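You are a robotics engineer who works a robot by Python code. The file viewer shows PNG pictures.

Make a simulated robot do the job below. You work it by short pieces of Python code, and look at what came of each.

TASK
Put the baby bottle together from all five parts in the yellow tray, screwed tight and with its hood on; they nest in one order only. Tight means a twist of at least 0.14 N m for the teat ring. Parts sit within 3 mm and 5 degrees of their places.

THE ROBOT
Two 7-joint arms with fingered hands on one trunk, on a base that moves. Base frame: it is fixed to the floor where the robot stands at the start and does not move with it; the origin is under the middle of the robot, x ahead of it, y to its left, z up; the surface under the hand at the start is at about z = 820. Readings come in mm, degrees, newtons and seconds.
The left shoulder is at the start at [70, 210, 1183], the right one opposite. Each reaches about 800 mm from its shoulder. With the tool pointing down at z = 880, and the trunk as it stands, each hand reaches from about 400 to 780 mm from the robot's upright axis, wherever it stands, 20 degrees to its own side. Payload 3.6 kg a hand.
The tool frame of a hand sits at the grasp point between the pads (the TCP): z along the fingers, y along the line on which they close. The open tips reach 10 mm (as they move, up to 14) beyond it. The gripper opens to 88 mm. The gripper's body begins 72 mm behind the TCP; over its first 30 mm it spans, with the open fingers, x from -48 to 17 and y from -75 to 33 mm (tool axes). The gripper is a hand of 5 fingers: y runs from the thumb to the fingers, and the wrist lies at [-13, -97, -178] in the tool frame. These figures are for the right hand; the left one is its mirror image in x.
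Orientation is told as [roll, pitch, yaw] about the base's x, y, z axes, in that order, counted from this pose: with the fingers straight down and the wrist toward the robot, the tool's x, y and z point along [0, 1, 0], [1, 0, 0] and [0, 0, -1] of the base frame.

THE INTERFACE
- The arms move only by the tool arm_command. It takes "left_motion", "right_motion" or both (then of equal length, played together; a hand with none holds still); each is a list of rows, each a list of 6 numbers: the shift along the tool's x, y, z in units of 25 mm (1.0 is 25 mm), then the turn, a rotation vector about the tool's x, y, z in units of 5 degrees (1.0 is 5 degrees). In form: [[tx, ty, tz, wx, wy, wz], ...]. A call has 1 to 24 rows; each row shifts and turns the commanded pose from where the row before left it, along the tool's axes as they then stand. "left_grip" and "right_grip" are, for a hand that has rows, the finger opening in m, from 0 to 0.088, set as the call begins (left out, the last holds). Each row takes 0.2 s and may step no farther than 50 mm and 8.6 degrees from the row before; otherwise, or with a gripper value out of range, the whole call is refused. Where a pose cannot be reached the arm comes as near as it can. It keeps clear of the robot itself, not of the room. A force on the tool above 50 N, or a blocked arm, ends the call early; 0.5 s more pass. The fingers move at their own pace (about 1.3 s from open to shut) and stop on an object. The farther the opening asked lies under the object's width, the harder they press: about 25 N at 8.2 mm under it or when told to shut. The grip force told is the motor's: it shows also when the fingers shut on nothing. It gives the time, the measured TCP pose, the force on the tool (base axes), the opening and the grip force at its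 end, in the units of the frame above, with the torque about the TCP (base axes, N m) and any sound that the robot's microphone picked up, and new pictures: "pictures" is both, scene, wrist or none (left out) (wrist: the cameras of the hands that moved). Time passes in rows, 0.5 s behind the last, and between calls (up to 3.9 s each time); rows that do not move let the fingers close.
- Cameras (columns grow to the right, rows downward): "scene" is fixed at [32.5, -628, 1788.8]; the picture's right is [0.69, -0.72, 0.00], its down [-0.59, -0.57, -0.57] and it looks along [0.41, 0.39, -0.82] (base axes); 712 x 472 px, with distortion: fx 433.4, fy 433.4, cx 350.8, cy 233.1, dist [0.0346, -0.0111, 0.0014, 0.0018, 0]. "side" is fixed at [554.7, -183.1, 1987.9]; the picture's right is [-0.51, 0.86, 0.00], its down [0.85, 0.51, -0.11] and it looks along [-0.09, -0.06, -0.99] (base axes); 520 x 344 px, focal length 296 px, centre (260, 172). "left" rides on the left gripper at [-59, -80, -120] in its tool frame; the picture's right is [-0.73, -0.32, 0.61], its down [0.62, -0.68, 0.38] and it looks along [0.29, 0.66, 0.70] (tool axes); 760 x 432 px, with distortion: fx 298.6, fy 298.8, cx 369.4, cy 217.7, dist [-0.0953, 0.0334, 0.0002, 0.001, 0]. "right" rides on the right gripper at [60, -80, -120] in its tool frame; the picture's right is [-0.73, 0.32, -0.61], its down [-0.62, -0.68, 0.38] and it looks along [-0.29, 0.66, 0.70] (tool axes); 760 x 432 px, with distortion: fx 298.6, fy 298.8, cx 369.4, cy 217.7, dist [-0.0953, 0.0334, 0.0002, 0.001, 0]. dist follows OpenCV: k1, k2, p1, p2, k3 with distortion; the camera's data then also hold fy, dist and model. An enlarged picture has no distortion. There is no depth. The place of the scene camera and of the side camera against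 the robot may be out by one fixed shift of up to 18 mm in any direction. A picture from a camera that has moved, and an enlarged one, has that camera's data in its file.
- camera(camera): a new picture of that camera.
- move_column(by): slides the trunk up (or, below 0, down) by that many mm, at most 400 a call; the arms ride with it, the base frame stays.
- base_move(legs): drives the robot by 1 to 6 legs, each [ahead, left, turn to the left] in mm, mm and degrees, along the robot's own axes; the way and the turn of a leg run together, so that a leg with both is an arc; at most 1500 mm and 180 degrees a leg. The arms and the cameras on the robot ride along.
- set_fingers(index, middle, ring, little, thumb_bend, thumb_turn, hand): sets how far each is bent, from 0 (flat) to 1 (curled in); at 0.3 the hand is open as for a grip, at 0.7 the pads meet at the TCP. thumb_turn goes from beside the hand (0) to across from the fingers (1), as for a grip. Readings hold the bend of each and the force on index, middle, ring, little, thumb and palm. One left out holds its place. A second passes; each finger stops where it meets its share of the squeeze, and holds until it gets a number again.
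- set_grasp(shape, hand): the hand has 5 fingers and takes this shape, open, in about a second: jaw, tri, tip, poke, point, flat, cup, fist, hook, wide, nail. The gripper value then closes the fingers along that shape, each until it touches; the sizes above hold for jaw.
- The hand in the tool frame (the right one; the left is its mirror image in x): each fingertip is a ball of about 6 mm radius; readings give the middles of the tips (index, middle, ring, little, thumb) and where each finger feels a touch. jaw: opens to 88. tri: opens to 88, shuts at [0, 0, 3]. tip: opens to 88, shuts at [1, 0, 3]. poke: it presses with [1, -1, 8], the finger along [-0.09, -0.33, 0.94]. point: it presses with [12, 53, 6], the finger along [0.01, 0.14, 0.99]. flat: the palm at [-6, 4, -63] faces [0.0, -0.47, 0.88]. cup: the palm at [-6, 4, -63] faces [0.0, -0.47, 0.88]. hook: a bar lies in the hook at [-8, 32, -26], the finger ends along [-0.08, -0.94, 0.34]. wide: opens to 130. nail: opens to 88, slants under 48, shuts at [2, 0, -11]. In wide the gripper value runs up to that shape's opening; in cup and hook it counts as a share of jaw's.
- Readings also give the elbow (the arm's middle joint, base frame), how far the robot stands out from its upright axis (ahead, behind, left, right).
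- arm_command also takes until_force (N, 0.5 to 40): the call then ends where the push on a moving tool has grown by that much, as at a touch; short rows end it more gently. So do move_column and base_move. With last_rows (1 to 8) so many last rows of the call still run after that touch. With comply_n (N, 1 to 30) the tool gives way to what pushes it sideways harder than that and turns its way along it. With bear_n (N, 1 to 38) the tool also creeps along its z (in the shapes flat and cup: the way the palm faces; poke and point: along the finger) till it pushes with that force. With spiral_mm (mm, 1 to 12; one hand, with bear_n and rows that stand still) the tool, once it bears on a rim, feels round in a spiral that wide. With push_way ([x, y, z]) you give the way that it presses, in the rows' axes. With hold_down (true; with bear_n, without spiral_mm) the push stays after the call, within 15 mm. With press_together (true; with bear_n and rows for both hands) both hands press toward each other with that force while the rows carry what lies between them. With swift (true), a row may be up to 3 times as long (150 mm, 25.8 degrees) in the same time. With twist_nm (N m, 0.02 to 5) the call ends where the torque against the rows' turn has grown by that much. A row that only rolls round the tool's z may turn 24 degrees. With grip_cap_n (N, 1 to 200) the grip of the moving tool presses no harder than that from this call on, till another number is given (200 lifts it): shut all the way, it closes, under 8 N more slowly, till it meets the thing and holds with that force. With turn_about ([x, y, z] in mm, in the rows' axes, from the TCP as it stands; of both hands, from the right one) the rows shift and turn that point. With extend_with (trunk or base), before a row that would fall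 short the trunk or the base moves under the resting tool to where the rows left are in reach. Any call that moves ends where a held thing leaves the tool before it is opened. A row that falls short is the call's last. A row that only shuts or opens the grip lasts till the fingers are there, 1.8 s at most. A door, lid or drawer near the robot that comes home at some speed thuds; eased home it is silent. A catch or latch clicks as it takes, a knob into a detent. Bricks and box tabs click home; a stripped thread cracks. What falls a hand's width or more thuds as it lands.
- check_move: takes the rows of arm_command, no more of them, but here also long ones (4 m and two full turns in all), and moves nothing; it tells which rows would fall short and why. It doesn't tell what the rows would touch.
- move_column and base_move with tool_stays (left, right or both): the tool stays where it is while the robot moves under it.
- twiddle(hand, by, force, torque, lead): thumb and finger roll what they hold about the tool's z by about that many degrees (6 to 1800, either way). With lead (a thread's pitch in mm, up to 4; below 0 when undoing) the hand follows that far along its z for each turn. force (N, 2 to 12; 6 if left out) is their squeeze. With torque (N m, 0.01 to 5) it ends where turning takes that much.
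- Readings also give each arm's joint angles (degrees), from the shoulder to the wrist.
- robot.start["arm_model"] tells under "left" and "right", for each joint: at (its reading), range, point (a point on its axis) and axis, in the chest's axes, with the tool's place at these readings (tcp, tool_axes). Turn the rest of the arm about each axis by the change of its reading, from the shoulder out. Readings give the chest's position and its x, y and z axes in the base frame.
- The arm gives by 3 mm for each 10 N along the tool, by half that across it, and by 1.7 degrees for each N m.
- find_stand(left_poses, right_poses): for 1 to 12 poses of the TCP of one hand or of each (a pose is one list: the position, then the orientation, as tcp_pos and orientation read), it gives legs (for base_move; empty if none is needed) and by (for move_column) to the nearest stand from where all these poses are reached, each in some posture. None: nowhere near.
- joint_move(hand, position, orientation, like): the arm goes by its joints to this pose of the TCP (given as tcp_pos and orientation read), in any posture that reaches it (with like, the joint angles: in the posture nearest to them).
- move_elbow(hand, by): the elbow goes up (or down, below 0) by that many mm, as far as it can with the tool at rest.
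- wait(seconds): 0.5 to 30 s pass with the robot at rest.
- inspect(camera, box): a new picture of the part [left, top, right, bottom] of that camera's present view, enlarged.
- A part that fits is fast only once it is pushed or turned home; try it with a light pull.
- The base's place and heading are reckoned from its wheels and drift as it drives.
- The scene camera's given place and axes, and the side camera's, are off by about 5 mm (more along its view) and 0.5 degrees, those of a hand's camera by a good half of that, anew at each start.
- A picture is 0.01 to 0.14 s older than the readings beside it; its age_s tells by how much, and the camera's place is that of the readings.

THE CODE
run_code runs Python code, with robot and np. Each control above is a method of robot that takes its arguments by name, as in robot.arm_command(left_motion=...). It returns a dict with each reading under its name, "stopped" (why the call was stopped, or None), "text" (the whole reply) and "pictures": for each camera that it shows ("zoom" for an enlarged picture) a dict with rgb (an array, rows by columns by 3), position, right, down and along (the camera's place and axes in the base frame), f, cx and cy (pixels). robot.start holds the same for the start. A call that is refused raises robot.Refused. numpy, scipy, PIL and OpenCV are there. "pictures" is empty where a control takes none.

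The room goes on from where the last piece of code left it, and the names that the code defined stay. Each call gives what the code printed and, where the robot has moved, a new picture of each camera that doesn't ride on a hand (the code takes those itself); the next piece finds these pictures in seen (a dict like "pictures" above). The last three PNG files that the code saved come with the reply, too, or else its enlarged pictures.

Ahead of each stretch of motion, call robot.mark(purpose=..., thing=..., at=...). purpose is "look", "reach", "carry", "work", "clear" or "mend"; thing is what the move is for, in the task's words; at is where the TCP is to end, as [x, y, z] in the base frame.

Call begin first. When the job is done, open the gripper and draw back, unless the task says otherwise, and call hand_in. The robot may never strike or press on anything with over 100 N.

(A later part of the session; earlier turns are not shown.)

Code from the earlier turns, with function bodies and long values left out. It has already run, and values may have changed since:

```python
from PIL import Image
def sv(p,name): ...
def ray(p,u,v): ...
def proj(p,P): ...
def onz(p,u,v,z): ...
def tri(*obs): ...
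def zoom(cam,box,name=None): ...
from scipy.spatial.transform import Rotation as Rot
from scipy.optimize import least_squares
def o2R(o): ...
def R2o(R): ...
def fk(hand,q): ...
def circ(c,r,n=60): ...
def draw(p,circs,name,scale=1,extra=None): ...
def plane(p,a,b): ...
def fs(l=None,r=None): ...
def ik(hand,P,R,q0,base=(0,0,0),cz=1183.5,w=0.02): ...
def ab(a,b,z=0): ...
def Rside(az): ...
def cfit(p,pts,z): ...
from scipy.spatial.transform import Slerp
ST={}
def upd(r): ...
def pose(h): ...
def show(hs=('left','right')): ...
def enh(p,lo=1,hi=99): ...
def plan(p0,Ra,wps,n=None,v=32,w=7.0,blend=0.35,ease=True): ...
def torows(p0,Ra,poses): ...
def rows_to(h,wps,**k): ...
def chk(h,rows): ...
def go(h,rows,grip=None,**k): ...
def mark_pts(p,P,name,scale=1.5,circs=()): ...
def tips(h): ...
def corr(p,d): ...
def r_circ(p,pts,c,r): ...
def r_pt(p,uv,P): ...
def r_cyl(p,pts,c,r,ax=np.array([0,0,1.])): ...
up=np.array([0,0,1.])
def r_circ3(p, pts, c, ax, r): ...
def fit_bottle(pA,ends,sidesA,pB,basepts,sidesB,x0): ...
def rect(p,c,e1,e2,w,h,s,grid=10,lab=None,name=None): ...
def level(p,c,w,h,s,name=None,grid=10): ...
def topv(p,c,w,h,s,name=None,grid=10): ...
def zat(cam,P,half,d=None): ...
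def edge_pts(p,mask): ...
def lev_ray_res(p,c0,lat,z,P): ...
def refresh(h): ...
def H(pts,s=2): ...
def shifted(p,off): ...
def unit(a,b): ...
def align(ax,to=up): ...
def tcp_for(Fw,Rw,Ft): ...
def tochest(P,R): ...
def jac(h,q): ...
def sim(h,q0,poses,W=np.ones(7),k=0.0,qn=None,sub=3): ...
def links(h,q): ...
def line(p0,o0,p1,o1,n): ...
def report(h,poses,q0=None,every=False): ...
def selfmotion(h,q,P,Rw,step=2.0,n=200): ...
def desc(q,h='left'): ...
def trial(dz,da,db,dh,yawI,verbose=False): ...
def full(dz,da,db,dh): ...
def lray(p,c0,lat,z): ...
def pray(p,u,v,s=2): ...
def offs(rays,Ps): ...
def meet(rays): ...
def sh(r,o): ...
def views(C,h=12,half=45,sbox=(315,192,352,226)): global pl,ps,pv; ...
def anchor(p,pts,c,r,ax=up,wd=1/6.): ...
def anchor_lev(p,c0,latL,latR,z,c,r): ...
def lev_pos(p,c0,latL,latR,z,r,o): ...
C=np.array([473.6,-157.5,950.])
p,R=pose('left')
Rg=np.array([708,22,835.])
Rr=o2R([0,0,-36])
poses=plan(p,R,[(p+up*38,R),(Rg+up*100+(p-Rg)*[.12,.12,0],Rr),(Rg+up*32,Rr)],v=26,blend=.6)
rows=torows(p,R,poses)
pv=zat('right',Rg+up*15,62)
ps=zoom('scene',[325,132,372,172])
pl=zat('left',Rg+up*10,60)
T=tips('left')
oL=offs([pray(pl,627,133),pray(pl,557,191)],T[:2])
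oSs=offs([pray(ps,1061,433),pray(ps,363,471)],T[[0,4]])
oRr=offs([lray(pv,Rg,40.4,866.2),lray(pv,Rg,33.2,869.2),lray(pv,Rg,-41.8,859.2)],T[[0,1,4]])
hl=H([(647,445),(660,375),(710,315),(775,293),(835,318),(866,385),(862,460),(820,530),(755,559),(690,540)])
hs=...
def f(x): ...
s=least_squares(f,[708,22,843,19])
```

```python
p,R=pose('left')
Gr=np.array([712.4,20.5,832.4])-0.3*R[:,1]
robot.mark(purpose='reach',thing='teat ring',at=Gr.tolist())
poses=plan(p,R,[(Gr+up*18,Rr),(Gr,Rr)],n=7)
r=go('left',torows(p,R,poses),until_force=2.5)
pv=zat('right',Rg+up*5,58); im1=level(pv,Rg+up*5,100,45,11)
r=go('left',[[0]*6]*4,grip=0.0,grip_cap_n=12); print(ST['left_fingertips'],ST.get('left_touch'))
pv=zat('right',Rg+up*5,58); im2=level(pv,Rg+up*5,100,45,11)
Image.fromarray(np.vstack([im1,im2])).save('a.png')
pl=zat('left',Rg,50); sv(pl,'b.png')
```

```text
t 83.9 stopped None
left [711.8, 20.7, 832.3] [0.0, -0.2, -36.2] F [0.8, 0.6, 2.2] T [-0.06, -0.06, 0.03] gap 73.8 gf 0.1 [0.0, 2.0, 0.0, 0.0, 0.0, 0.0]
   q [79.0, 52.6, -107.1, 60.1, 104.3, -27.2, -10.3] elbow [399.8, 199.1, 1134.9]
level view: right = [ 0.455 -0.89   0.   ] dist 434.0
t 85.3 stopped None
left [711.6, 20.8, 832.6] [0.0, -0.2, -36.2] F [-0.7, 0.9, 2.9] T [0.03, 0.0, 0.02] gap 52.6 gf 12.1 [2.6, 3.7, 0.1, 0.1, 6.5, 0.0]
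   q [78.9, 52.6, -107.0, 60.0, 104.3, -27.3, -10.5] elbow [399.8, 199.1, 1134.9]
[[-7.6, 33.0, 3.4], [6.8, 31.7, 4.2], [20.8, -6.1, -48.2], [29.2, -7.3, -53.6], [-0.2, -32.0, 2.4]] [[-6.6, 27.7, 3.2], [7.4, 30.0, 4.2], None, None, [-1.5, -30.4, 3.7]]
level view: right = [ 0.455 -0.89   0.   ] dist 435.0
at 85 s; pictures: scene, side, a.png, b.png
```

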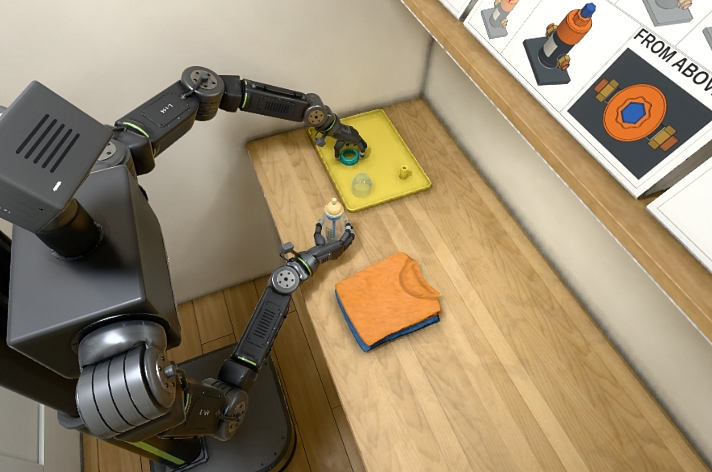

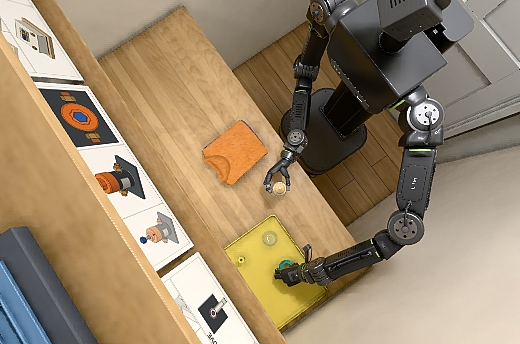

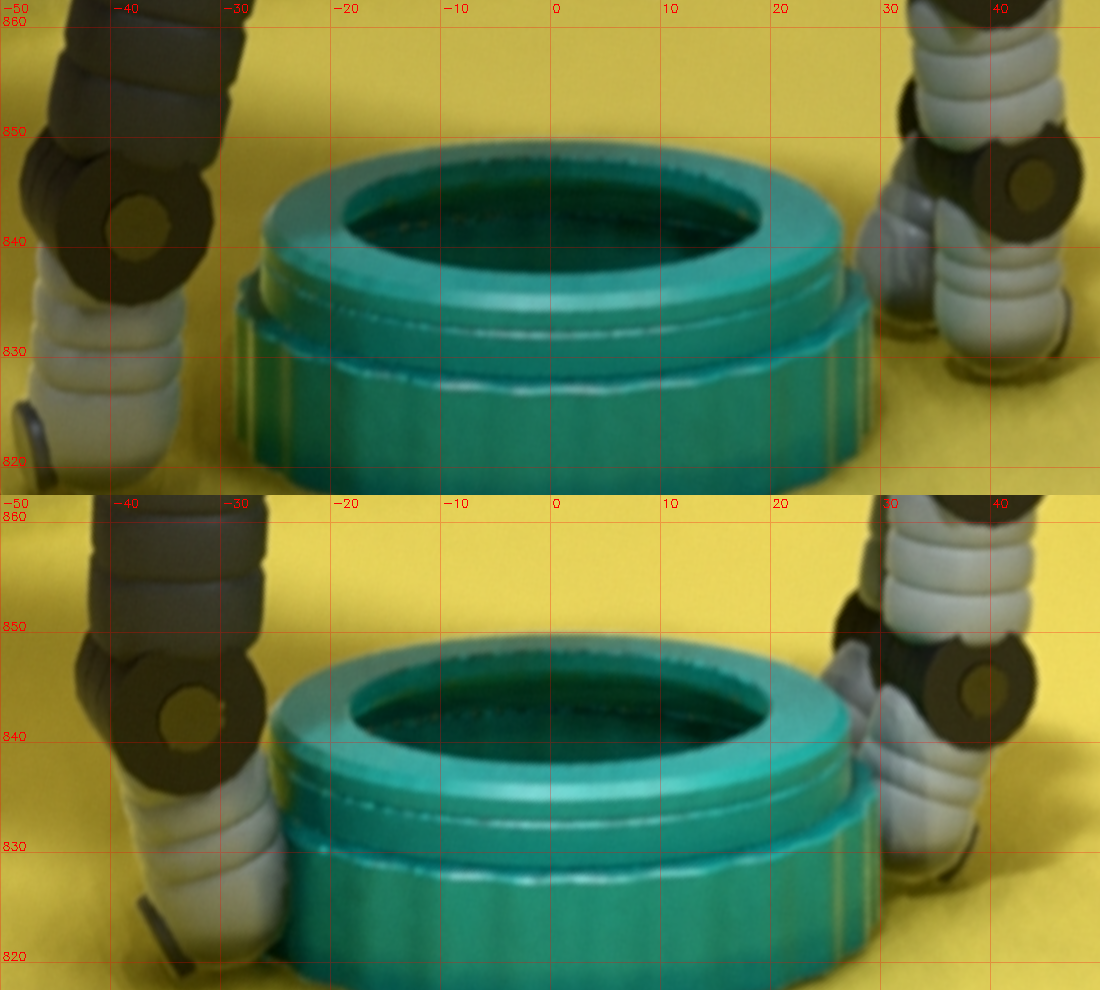

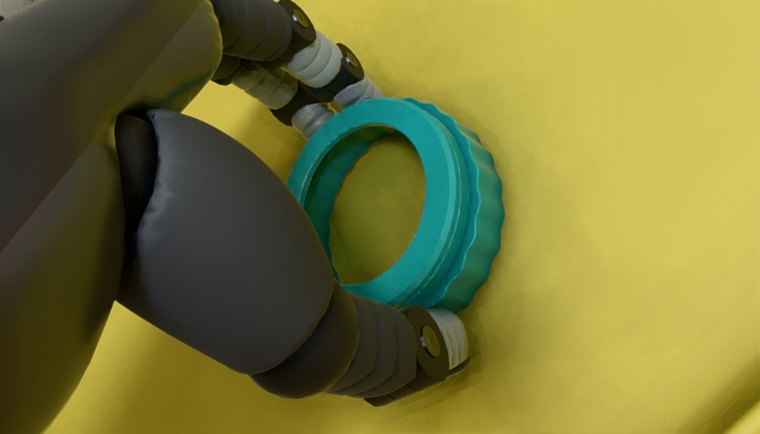

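```python
p,R=pose('left'); C=np.array([474.0,-157.0,950.]); Rb=o2R([0,0,-20])
poses=plan(p,R,[(p+up*70,R),(C+up*82+(p-C)*[.45,.45,0],o2R([0,0,-27])),(C+up*84,Rb),(C+up*33,Rb)],v=26,blend=.42); qs=report('left',poses)
rows=torows(p,R,poses); chk('left',rows); print(np.array([q for q,_ in poses])[-8:].round())
robot.mark(purpose='carry',thing='teat ring',at=(C+up*8).tolist())
r=go('left',rows); print(ST['left_fingertips'],ST.get('left_touch')); print([l for l in r['text'].split('\n') if 'allow' in l])
views(C,22,55,(311,186,355,228))
```

```text
elbow max b 380.0 wrist max b 343.0 elbow end z 1236.0 min margin [58. 69. 33. 19. 61.  7. 80.] q end [ 106.   46. -113.  125.   54.  -72.   92.]
20 rows, max step 25.6 1.3
every row is in reach
left fingertips at the last pose, as now bent (base frame): [[504.0, -175.0, 980.0], [508.0, -161.0, 980.0], [477.0, -135.0, 1031.0], [479.0, -126.0, 1036.0], [445.0, -146.0, 980.0]]
[[ 556.  -95. 1031.]
 [ 536. -110. 1033.]
 [ 516. -126. 1033.]
 [ 495. -141. 1034.]
 [ 479. -153. 1029.]
 [ 474. -157. 1009.]
 [ 474. -157.  991.]
 [ 474. -157.  983.]]
t 90.0 stopped None
left [474.5, -156.5, 983.5] [-0.1, 0.0, -19.9] F [0.0, 0.0, 0.2] T [-0.01, 0.0, -0.01] gap 49.8 gf 11.8 [6.1, 5.9, 0.1, 0.1, 12.0, 0.0]
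   q [111.3, 44.6, -119.1, 125.3, 55.0, -68.5, 94.8] elbow [405.0, 164.0, 1255.8]
[[-7.1, 32.0, 4.2], [6.8, 31.7, 4.2], [20.7, -3.6, -55.1], [31.2, -5.4, -59.2], [0.0, -31.4, 2.5]] [[-7.4, 29.1, 3.8], [5.5, 28.3, 2.5], None, None, [-0.1, -28.0, 3.2]]
["left joints allow a turn about the tool's z of: [150.0, -100.0]"]
level view: right = [ 0.081 -0.997  0.   ] dist 139.0
at 90 s; pictures: scene, side, a.png, b.png, c.png
```

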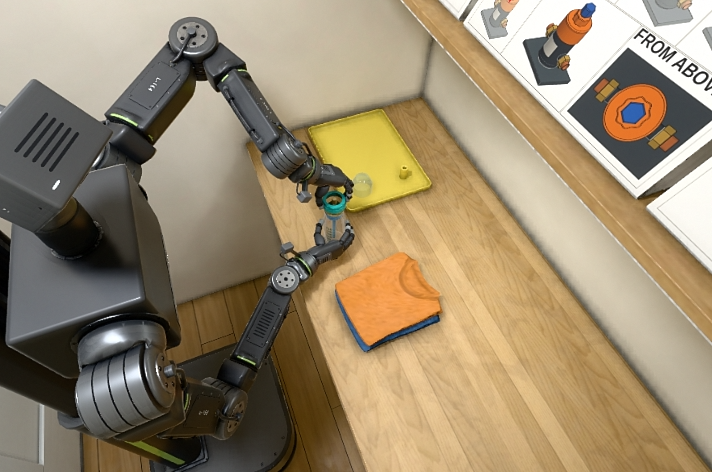

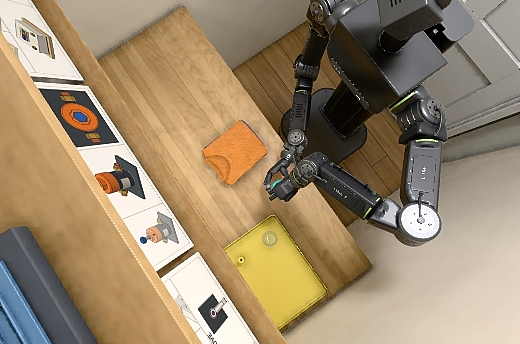

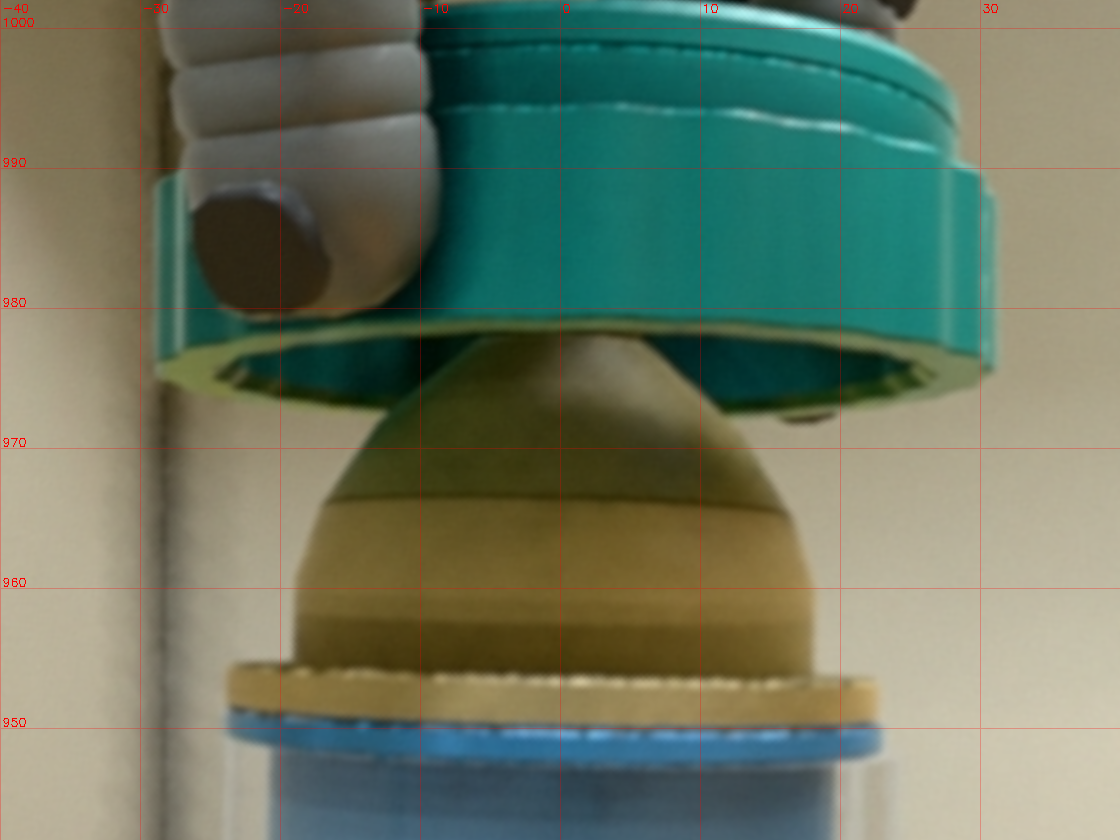

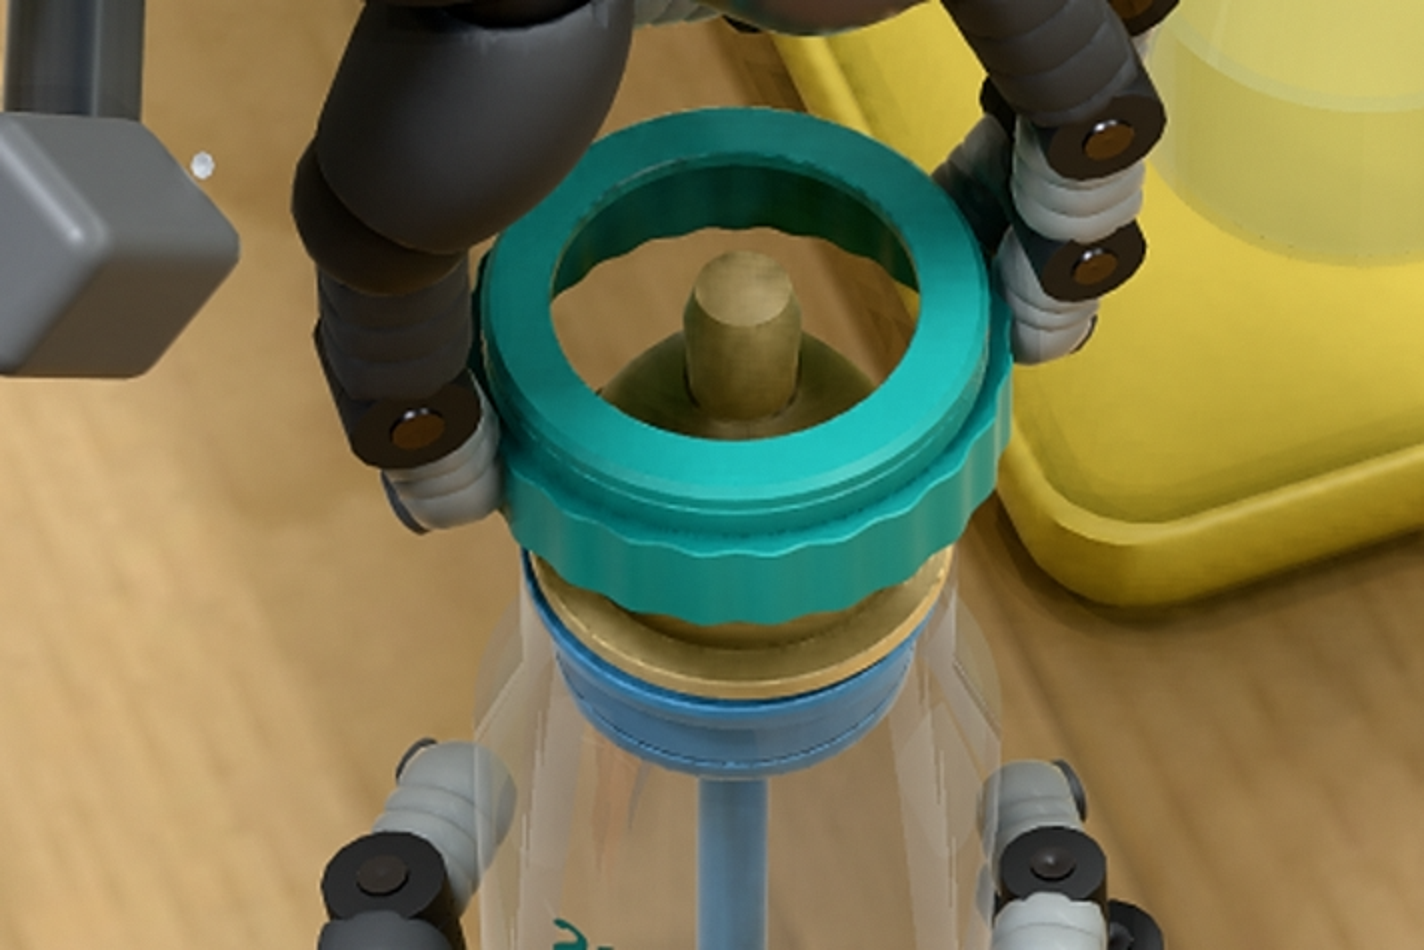

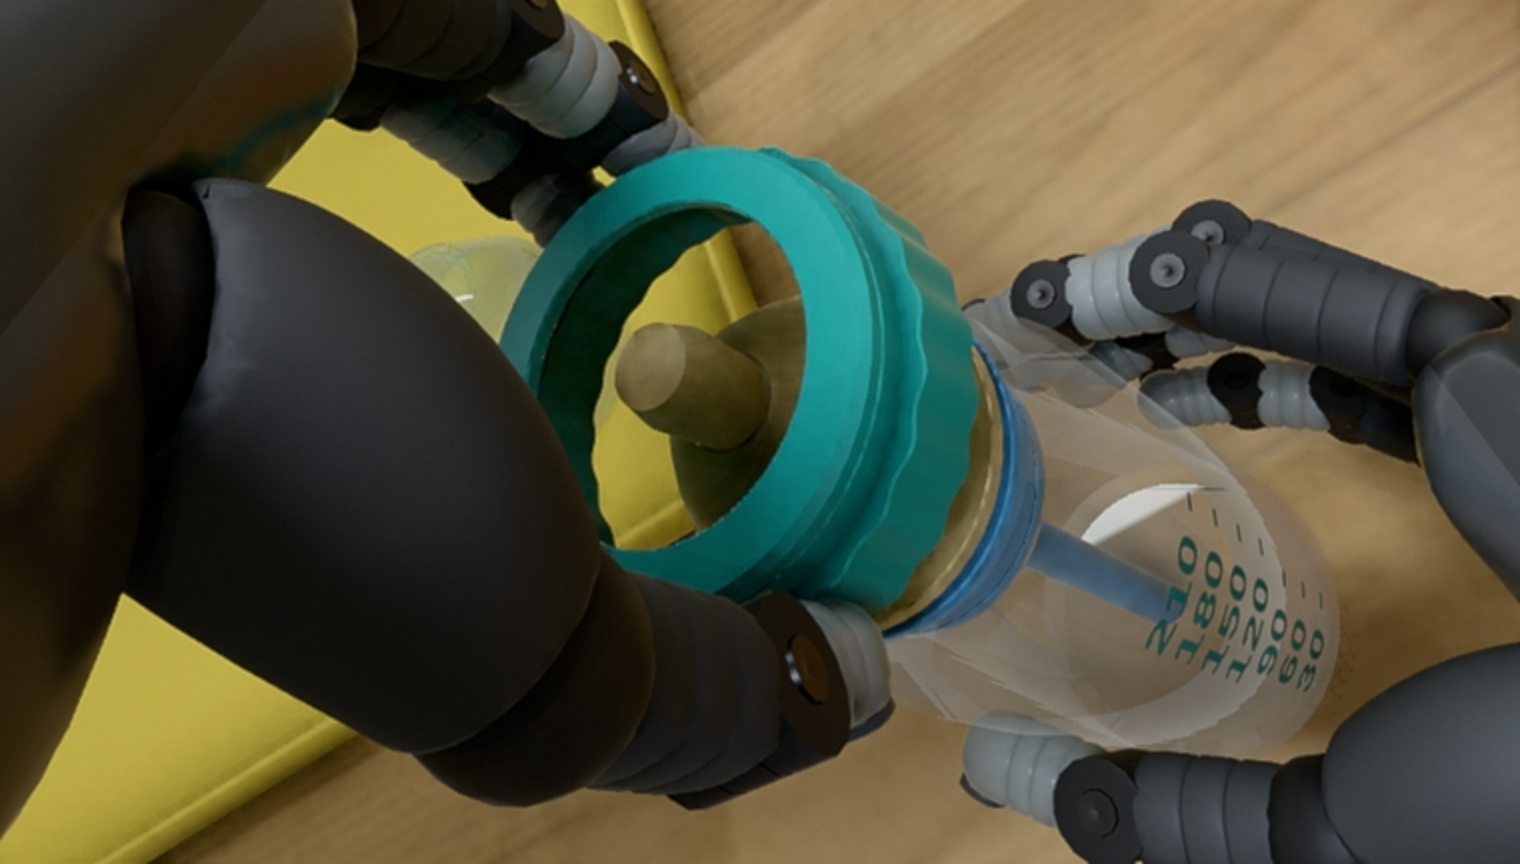

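```python
p,R=pose('left')
Rn=align(unit(0,0.0001),unit(0,-0.017))@R
dxy=np.array([1.3,1.1,0])
zs=[3,8,13,17,20,22.5,25,27,29,31,33,35,37,39]
poses=[(p+dxy*min(1,(i+1)/2)-up*z,Slerp([0,1],Rot.from_matrix([R,Rn]))(min(1,(i+1)/2)).as_matrix()) for i,z in enumerate(zs)]
r=go('left',torows(p,R,poses),until_force=3); print(ST['left_fingertips'],ST.get('left_touch')); print(ST['right_force'])
views(C,2,50,(311,190,355,232))
```

```text
t 92.9 stopped stopped in row 12 (left hand): the force on the tool changed by as much as was asked; the commanded pose now lies on the row's line, as far along as the tool got
left [474.7, -155.8, 954.1] [0.9, 0.6, -19.9] F [-1.0, 0.5, 1.4] T [0.03, 0.05, 0.0] gap 49.7 gf 12.3 [6.2, 4.8, 0.1, 0.0, 12.1, 0.1]
   q [107.1, 43.4, -120.3, 123.8, 51.0, -68.2, 96.2] elbow [409.0, 155.2, 1243.1]
[[-8.3, 30.8, 2.4], [8.0, 30.2, 3.4], [20.7, -3.6, -55.1], [31.2, -5.4, -59.2], [0.0, -32.9, 3.4]] [[-8.6, 28.5, 3.1], [6.8, 27.1, 3.2], None, None, [-0.3, -28.6, 3.2]]
[0.5, 1.1, -1.0]
level view: right = [ 0.08  -0.997  0.   ] dist 138.0
at 93 s; pictures: scene, side, a.png, b.png, c.png
```

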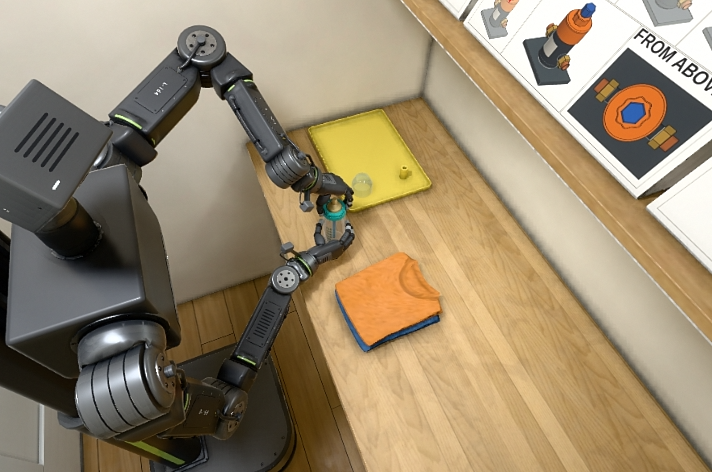

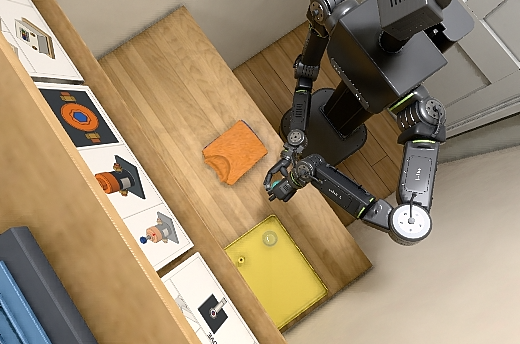

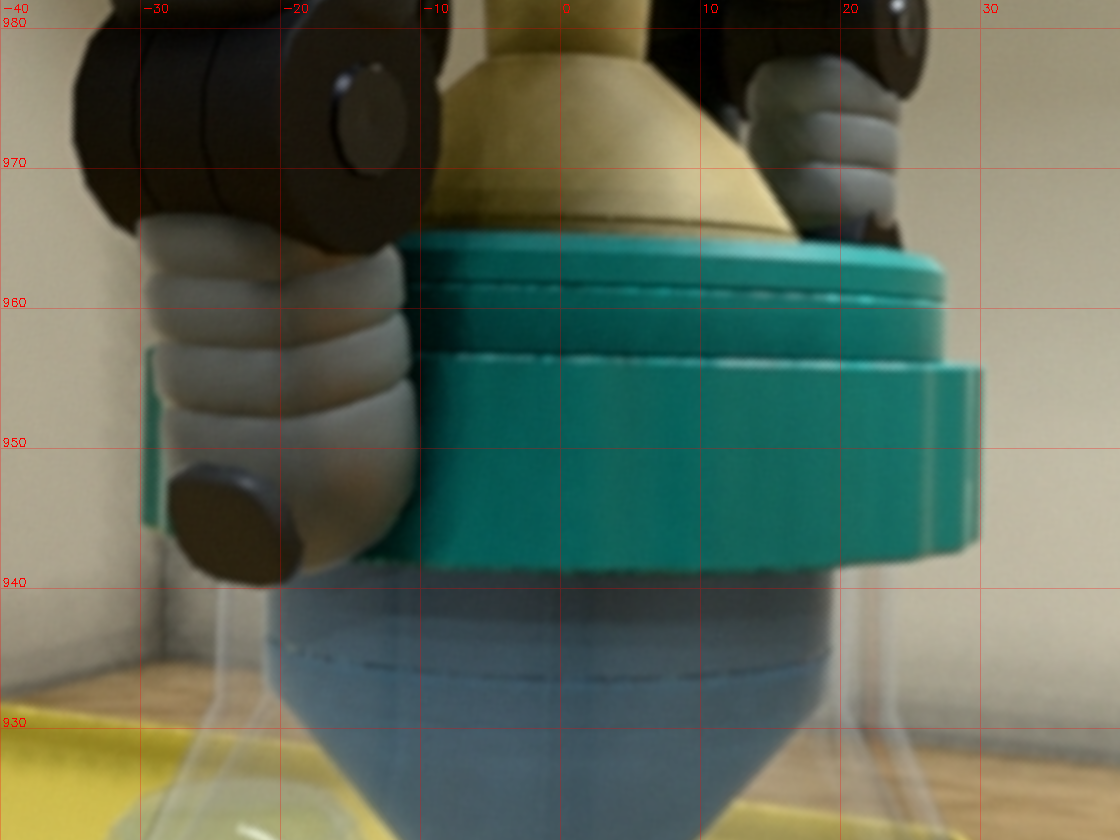

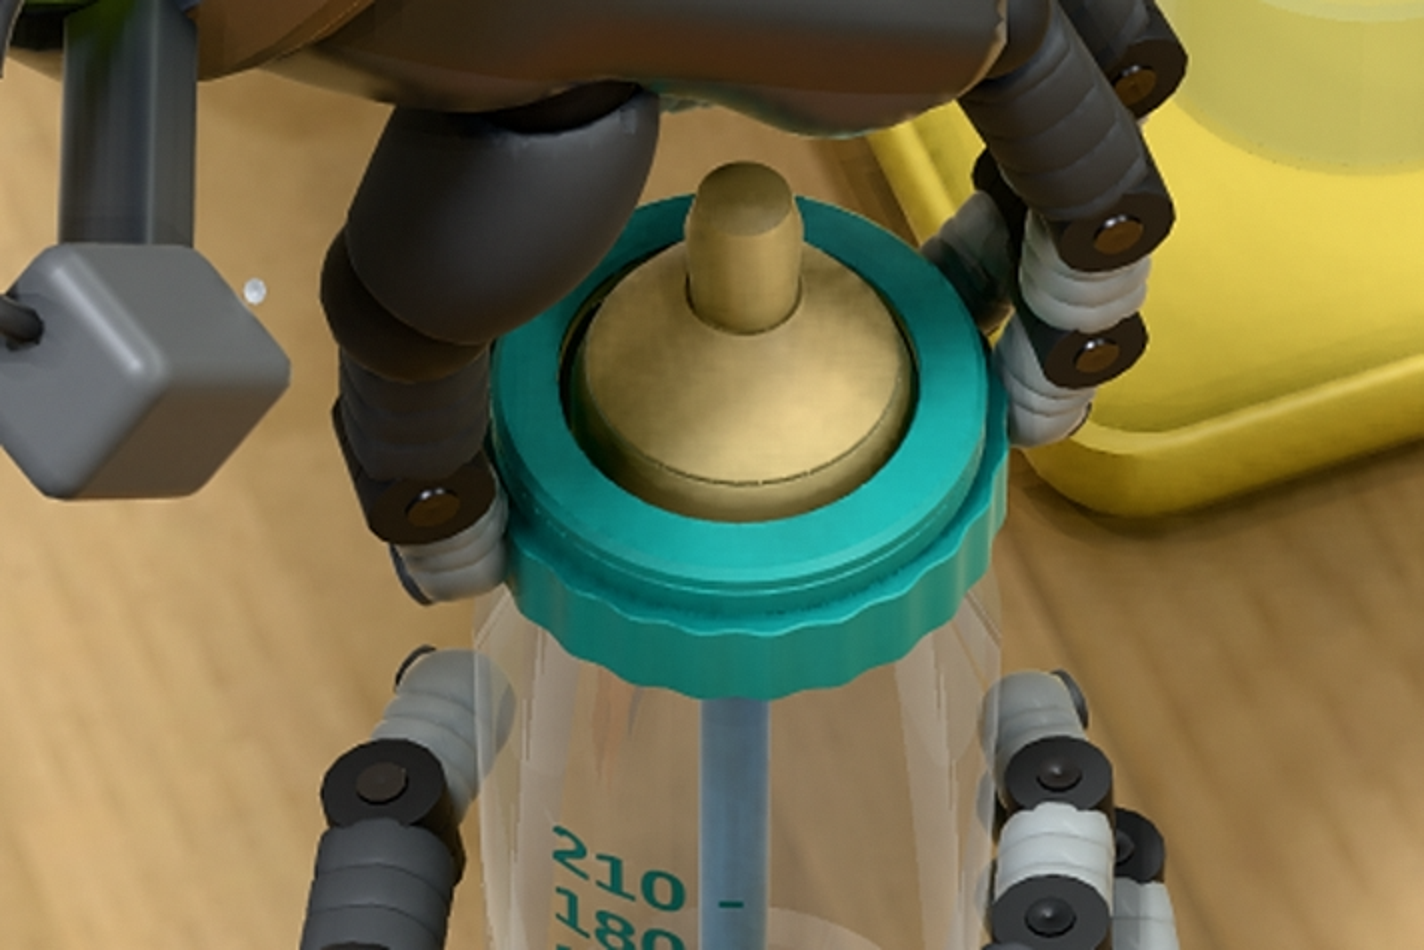

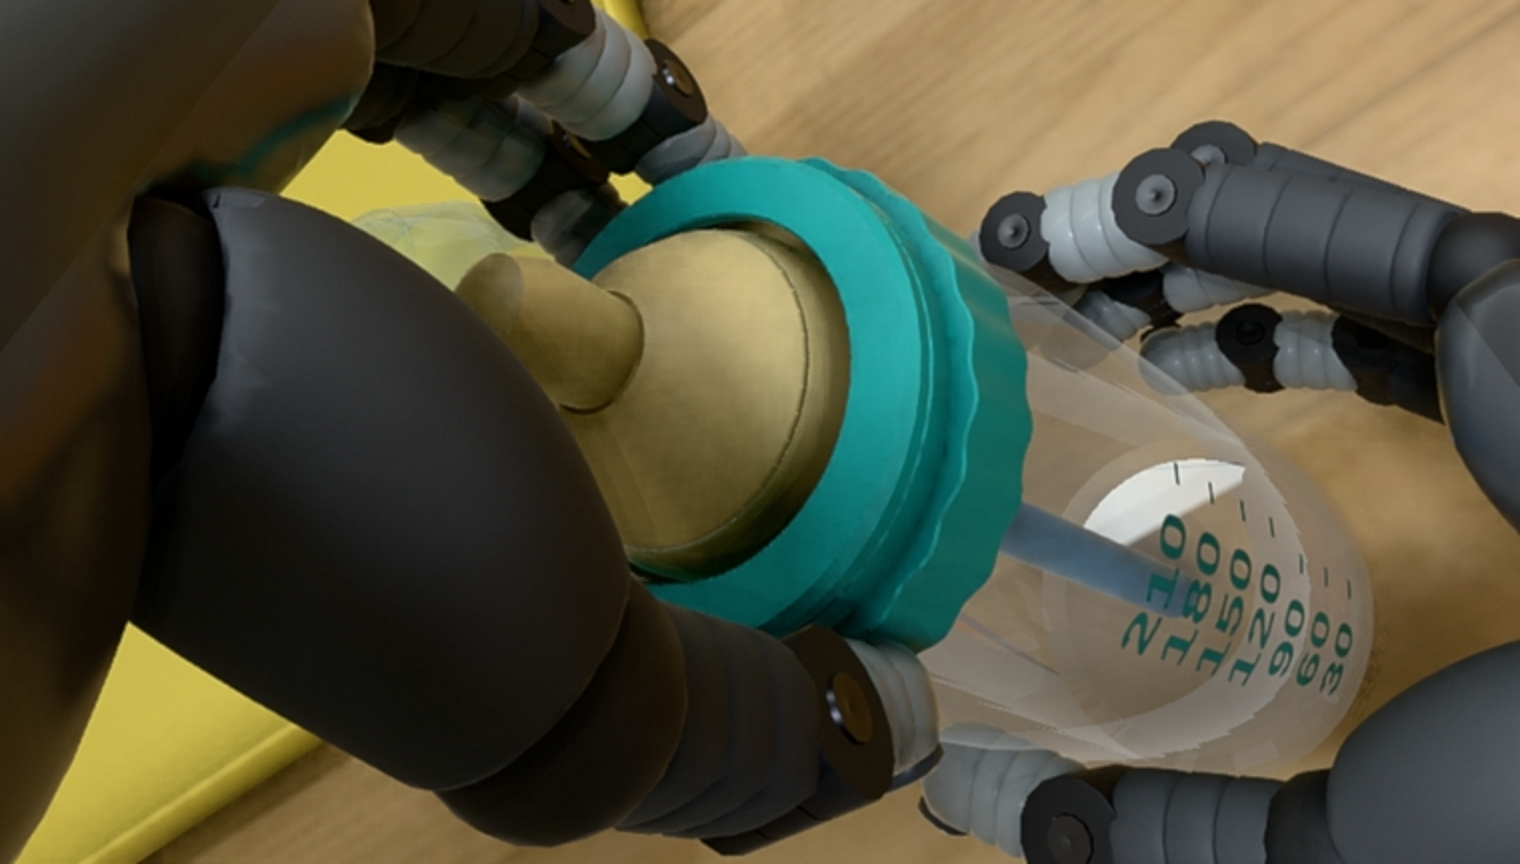

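```python
def turn_rows(deg,step=11,dz=0.0):
    n=int(np.ceil(abs(deg)/step))+1; w=np.ones(n); w[0]=w[-1]=0.5; w=w/w.sum()
    return [[0,0,float(dz*x/25),0,0,float(deg*x/5)] for x in w]
p,R=pose('left')
for deg in [135,-30]:
    poses=[(p,R@Rot.from_euler('z',a,degrees=True).as_matrix()) for a in np.linspace(0,deg,14)[1:]]
    qs=report('left',poses); print([desc(q) for q in qs[[4,8,12]]])
    chk('left',turn_rows(deg))
```

```text
elbow max b 343.0 wrist max b 147.0 elbow end z 1196.0 min margin [56. 60. 17. 20. 31.  1. 75.] q end [  94.   37. -107.   80.  133.  -80.  -97.]
['elbow a282 b341 z1257 wrist b130 margin 17 q [ 114.   50. -130.  116.   82.  -30.   21.]', 'elbow a299 b334 z1213 wrist b147 margin 31 q [ 100.   49. -113.   98.  126.  -50.  -57.]', 'elbow a340 b283 z1196 wrist b115 margin 1 q [  94.   37. -107.   80.  133.  -80.  -97.]']
14 rows, max step 0.0 10.4
every row is in reach
left fingertips at the last pose, as now bent (base frame): [[445.0, -161.0, 950.0], [453.0, -176.0, 949.0], [489.0, -174.0, 1007.0], [494.0, -183.0, 1011.0], [505.0, -142.0, 950.0]]
elbow max b 309.0 wrist max b 51.0 elbow end z 1239.0 min margin [ 63.  57.  27.  20. 105.  -7.  50.] q end [ 104.   34. -117.  118.   59.  -88.  122.]
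['elbow a326 b296 z1242 wrist b36 margin 5 q [ 106.   39. -119.  122.   53.  -76.  107.]', 'elbow a335 b283 z1241 wrist b20 margin -1 q [ 105.   36. -118.  121.   56.  -82.  115.]', 'elbow a343 b269 z1239 wrist b6 margin -7 q [ 104.   34. -117.  118.   59.  -88.  122.]']
4 rows, max step 0.0 10.0
every row is in reach
left fingertips at the last pose, as now bent (base frame): [[508.0, -158.0, 950.0], [504.0, -142.0, 950.0], [469.0, -137.0, 1008.0], [466.0, -127.0, 1012.0], [445.0, -161.0, 950.0]]
at 93 s; pictures: scene, side
```

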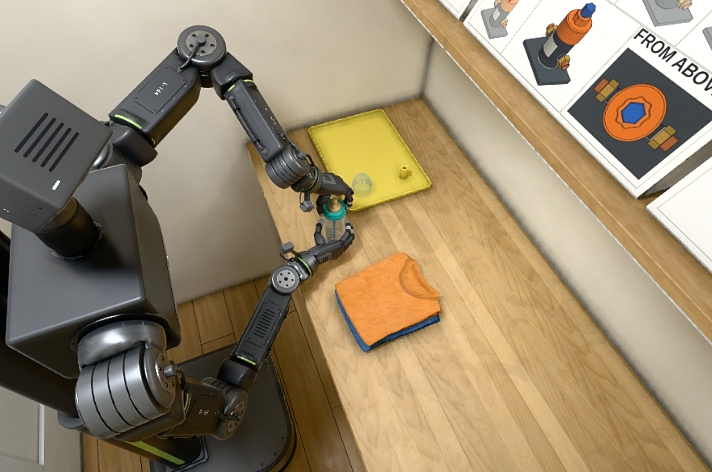

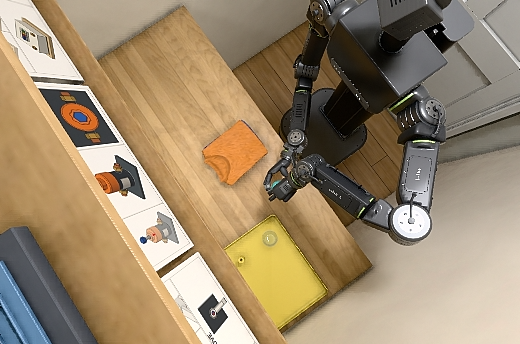

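```python
def ringview(name='a.png'):
    pv=zat('right',C+up*0,55); return level(pv,C-up*3,80,56,12,name)
im0=ringview(None)
robot.mark(purpose='work',thing='teat ring',at=(pose('left')[0]-up*1.5).tolist())
r=go('left',turn_rows(125,9),bear_n=4,twist_nm=0.12,grip_cap_n=15); print(r['text'])
im1=ringview(None); Image.fromarray(np.vstack([im0,im1])).save('a.png')
ps=zoom('scene',(311,190,355,240),'b.png')
```

```text
level view: right = [ 0.08  -0.997  0.   ] dist 139.0
t 96.4 stopped None
left [475.8, -157.0, 952.0] [-0.8, 0.2, -144.7] F [-1.5, -1.6, 5.1] T [-0.03, 0.06, 0.05] gap 48.6 gf 14.9 [7.9, 8.0, 0.0, 0.1, 13.3, 0.0]
   q [91.1, 41.0, -101.8, 83.8, 129.5, -74.8, -86.7] elbow [419.5, 138.3, 1185.2]
time_s: 96.4
left_tcp_pos: [475.8, -157.0, 952.0]
left_orientation: [-0.8, 0.2, -144.7]
left_force: [-1.5, -1.6, 5.1]
left_wrist_torque: [-0.03, 0.06, 0.05]
left_finger_gap: 48.6
left_gripper_force: 14.9
left_shape: tri
left_bend: [0.46, 0.47, 1.0, 1.0, 0.5, 1.0]
left_finger forces: [7.9, 8.0, 0.0, 0.1, 13.3, 0.0]
left_fingertips: [[-6.4, 31.5, 2.7], [7.2, 31.9, 2.7], [20.7, -3.6, -55.1], [31.2, -5.4, -59.2], [0.5, -30.6, 2.1]]
left_touch: [[-6.3, 29.1, 2.8], [6.8, 28.4, 2.8], -, -, [0.5, -27.9, 1.7]]
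left_joint angles: [91.1, 41.0, -101.8, 83.8, 129.5, -74.8, -86.7]
left_elbow: [419.5, 138.3, 1185.2]
right_tcp_pos: [476.1, -155.4, 893.3]
right_orientation: [87.6, -0.1, -52.1]
right_force: [0.2, 1.4, -0.7]
right_wrist_torque: [-0.08, -0.08, -0.06]
right_finger_gap: 49.8
right_gripper_force: 11.2
right_shape: jaw
right_bend: [0.47, 0.47, 0.48, 0.51, 0.49, 1.0]
right_finger forces: [5.2, 3.1, 1.3, 1.1, 11.7, 0.0]
right_fingertips: [[4.4, 30.8, 3.4], [-8.7, 30.8, 2.8], [-22.5, 30.9, 0.5], [-36.3, 29.0, -10.6], [-0.2, -32.8, 1.5]]
right_touch: [[5.5, 27.0, 3.3], [-8.7, 27.5, 3.3], [-23.2, 26.5, 0.0], [-35.7, 25.7, -10.1], [0.5, -28.7, 1.4]]
right_joint angles: [5.4, -1.6, -46.7, 91.9, 113.3, 23.5, -23.0]
right_elbow: [5.4, -300.7, 883.7]
left joints allow a turn about the tool's z of: [30.0, -220.0]
trunk travel left (down, up): [-722.0, 218.0]
robot x, y, heading: [-32.7, -90.5, -24.1]
stands out: [611.0, 267.0, 463.0, 273.0]
chest position: [-27.7, -88.3, 1187.1]
chest axes: [[0.913, -0.4079, -0.0021], [0.4079, 0.913, -0.0009], [0.0022, 0.0, 1.0]]
level view: right = [ 0.078 -0.997  0.   ] dist 137.0
at 96 s; pictures: scene, side, a.png, b.png
```

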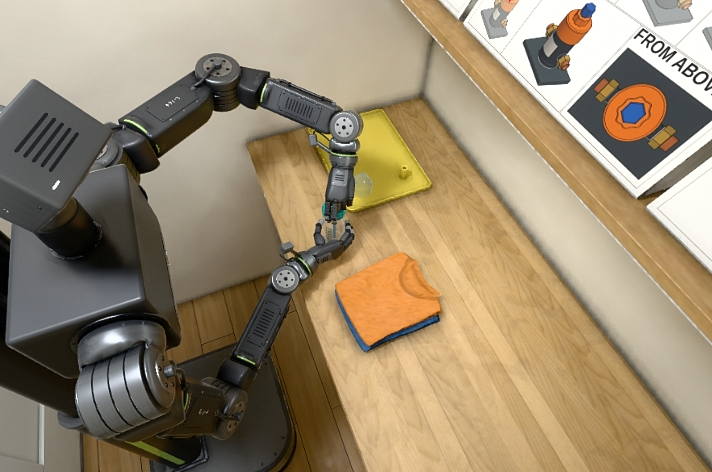

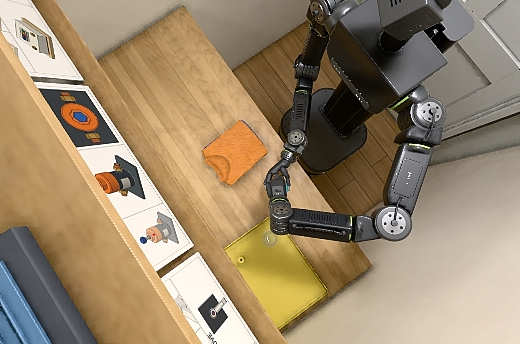

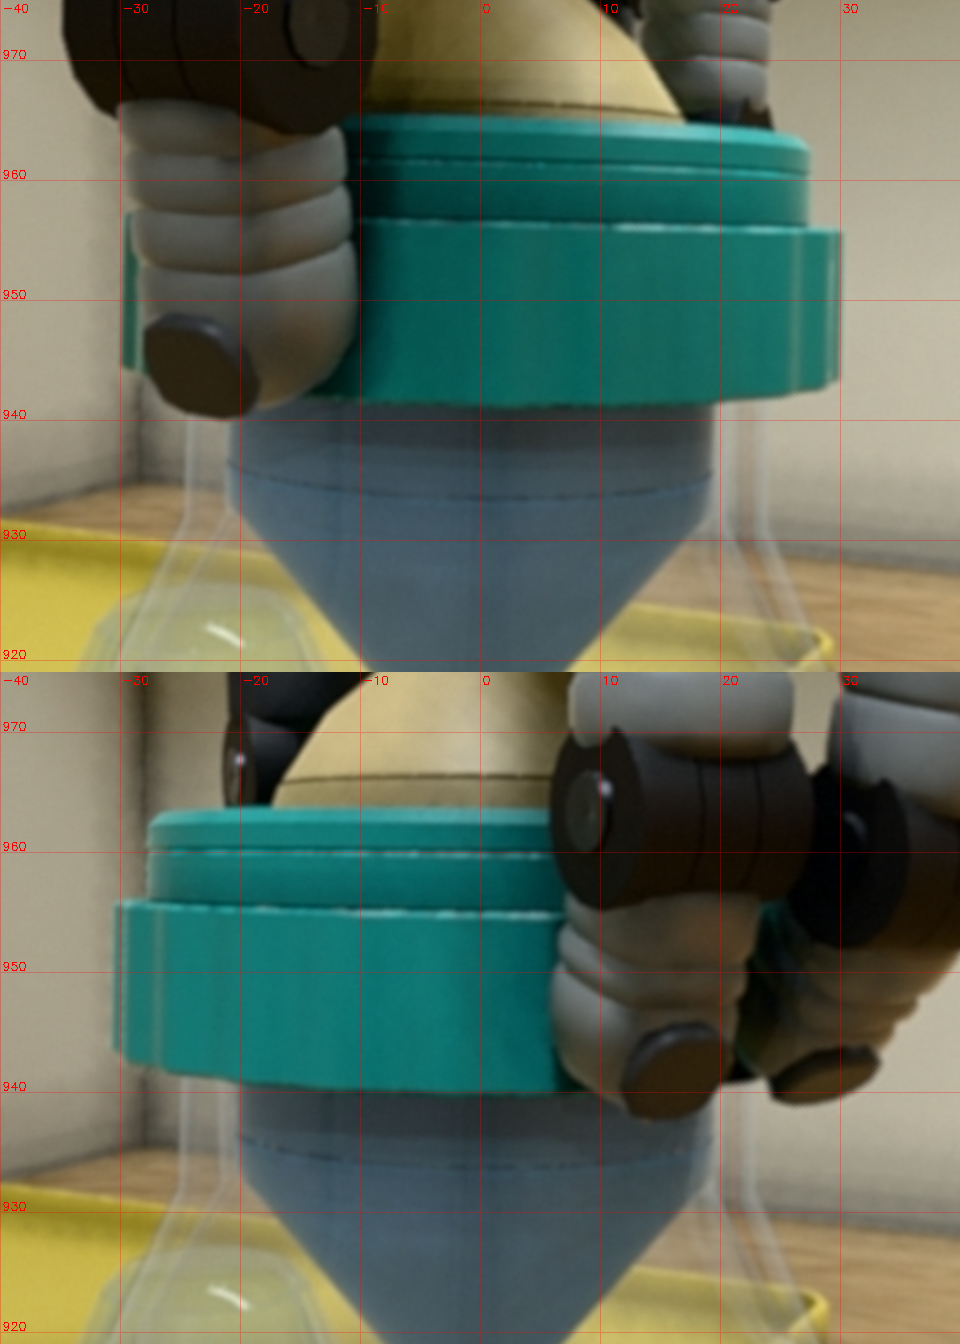

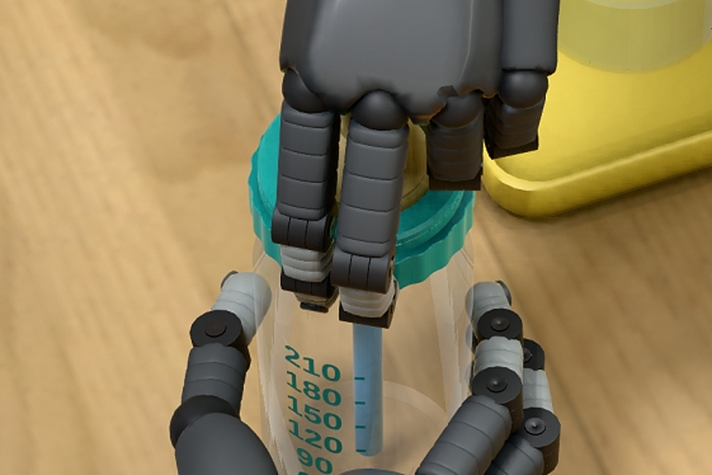

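```python
def yaw(): return ST['left_orientation'][2]
def cycle(y0=-10,y1=-148,step=9,twist=0.10,cap=15):
    robot.mark(purpose='work',thing='teat ring',at=(pose('left')[0]-up*1).tolist())
    p,R=pose('left'); deg=yaw()-y0
    rows=[[0]*6]+turn_rows(deg,13,dz=-1.0)
    r=go('left',rows,grip=0.069)
    if r['stopped']: return r
    r=go('left',[[0]*6]+turn_rows(yaw()-y1,step),grip=0.0,bear_n=3,twist_nm=twist,grip_cap_n=cap)
    print(ST['left_touch'],'right',ST['right_force'],ST['right_wrist_torque'],ST['right_finger forces'])
    return r
r=cycle()
im2=ringview(None); Image.fromarray(np.vstack([im1,im2])).save('a.png')
ps=zoom('scene',(311,190,355,240),'b.png')
```

```text
t 101.4 stopped None
left [476.6, -155.4, 951.3] [1.3, 0.1, -10.0] F [-0.4, -0.6, 0.5] T [0.02, -0.03, 0.02] gap 69.4 gf 0.0 [0.1, 0.1, 0.1, 0.0, 0.0, 0.0]
   q [105.5, 40.2, -119.2, 122.9, 51.7, -75.5, 105.9] elbow [415.5, 138.5, 1243.1]
t 106.7 stopped None
left [475.1, -157.5, 949.1] [-0.9, -0.2, -148.1] F [-1.9, -2.3, 3.9] T [-0.06, 0.15, 0.05] gap 48.1 gf 14.8 [8.3, 8.2, 0.1, 0.1, 13.0, 0.0]
   q [90.2, 40.0, -101.4, 82.4, 129.6, -76.8, -89.7] elbow [422.5, 135.3, 1183.8]
[[-7.6, 28.2, 2.9], [6.7, 27.1, 3.2], None, None, [0.1, -29.7, 2.7]] right [2.0, 2.8, -1.7] [-0.08, -0.02, 0.0] [6.4, 3.2, 1.7, 0.5, 13.2, 0.0]
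level view: right = [ 0.075 -0.997  0.   ] dist 136.0
at 107 s; pictures: scene, side, a.png, b.png
```

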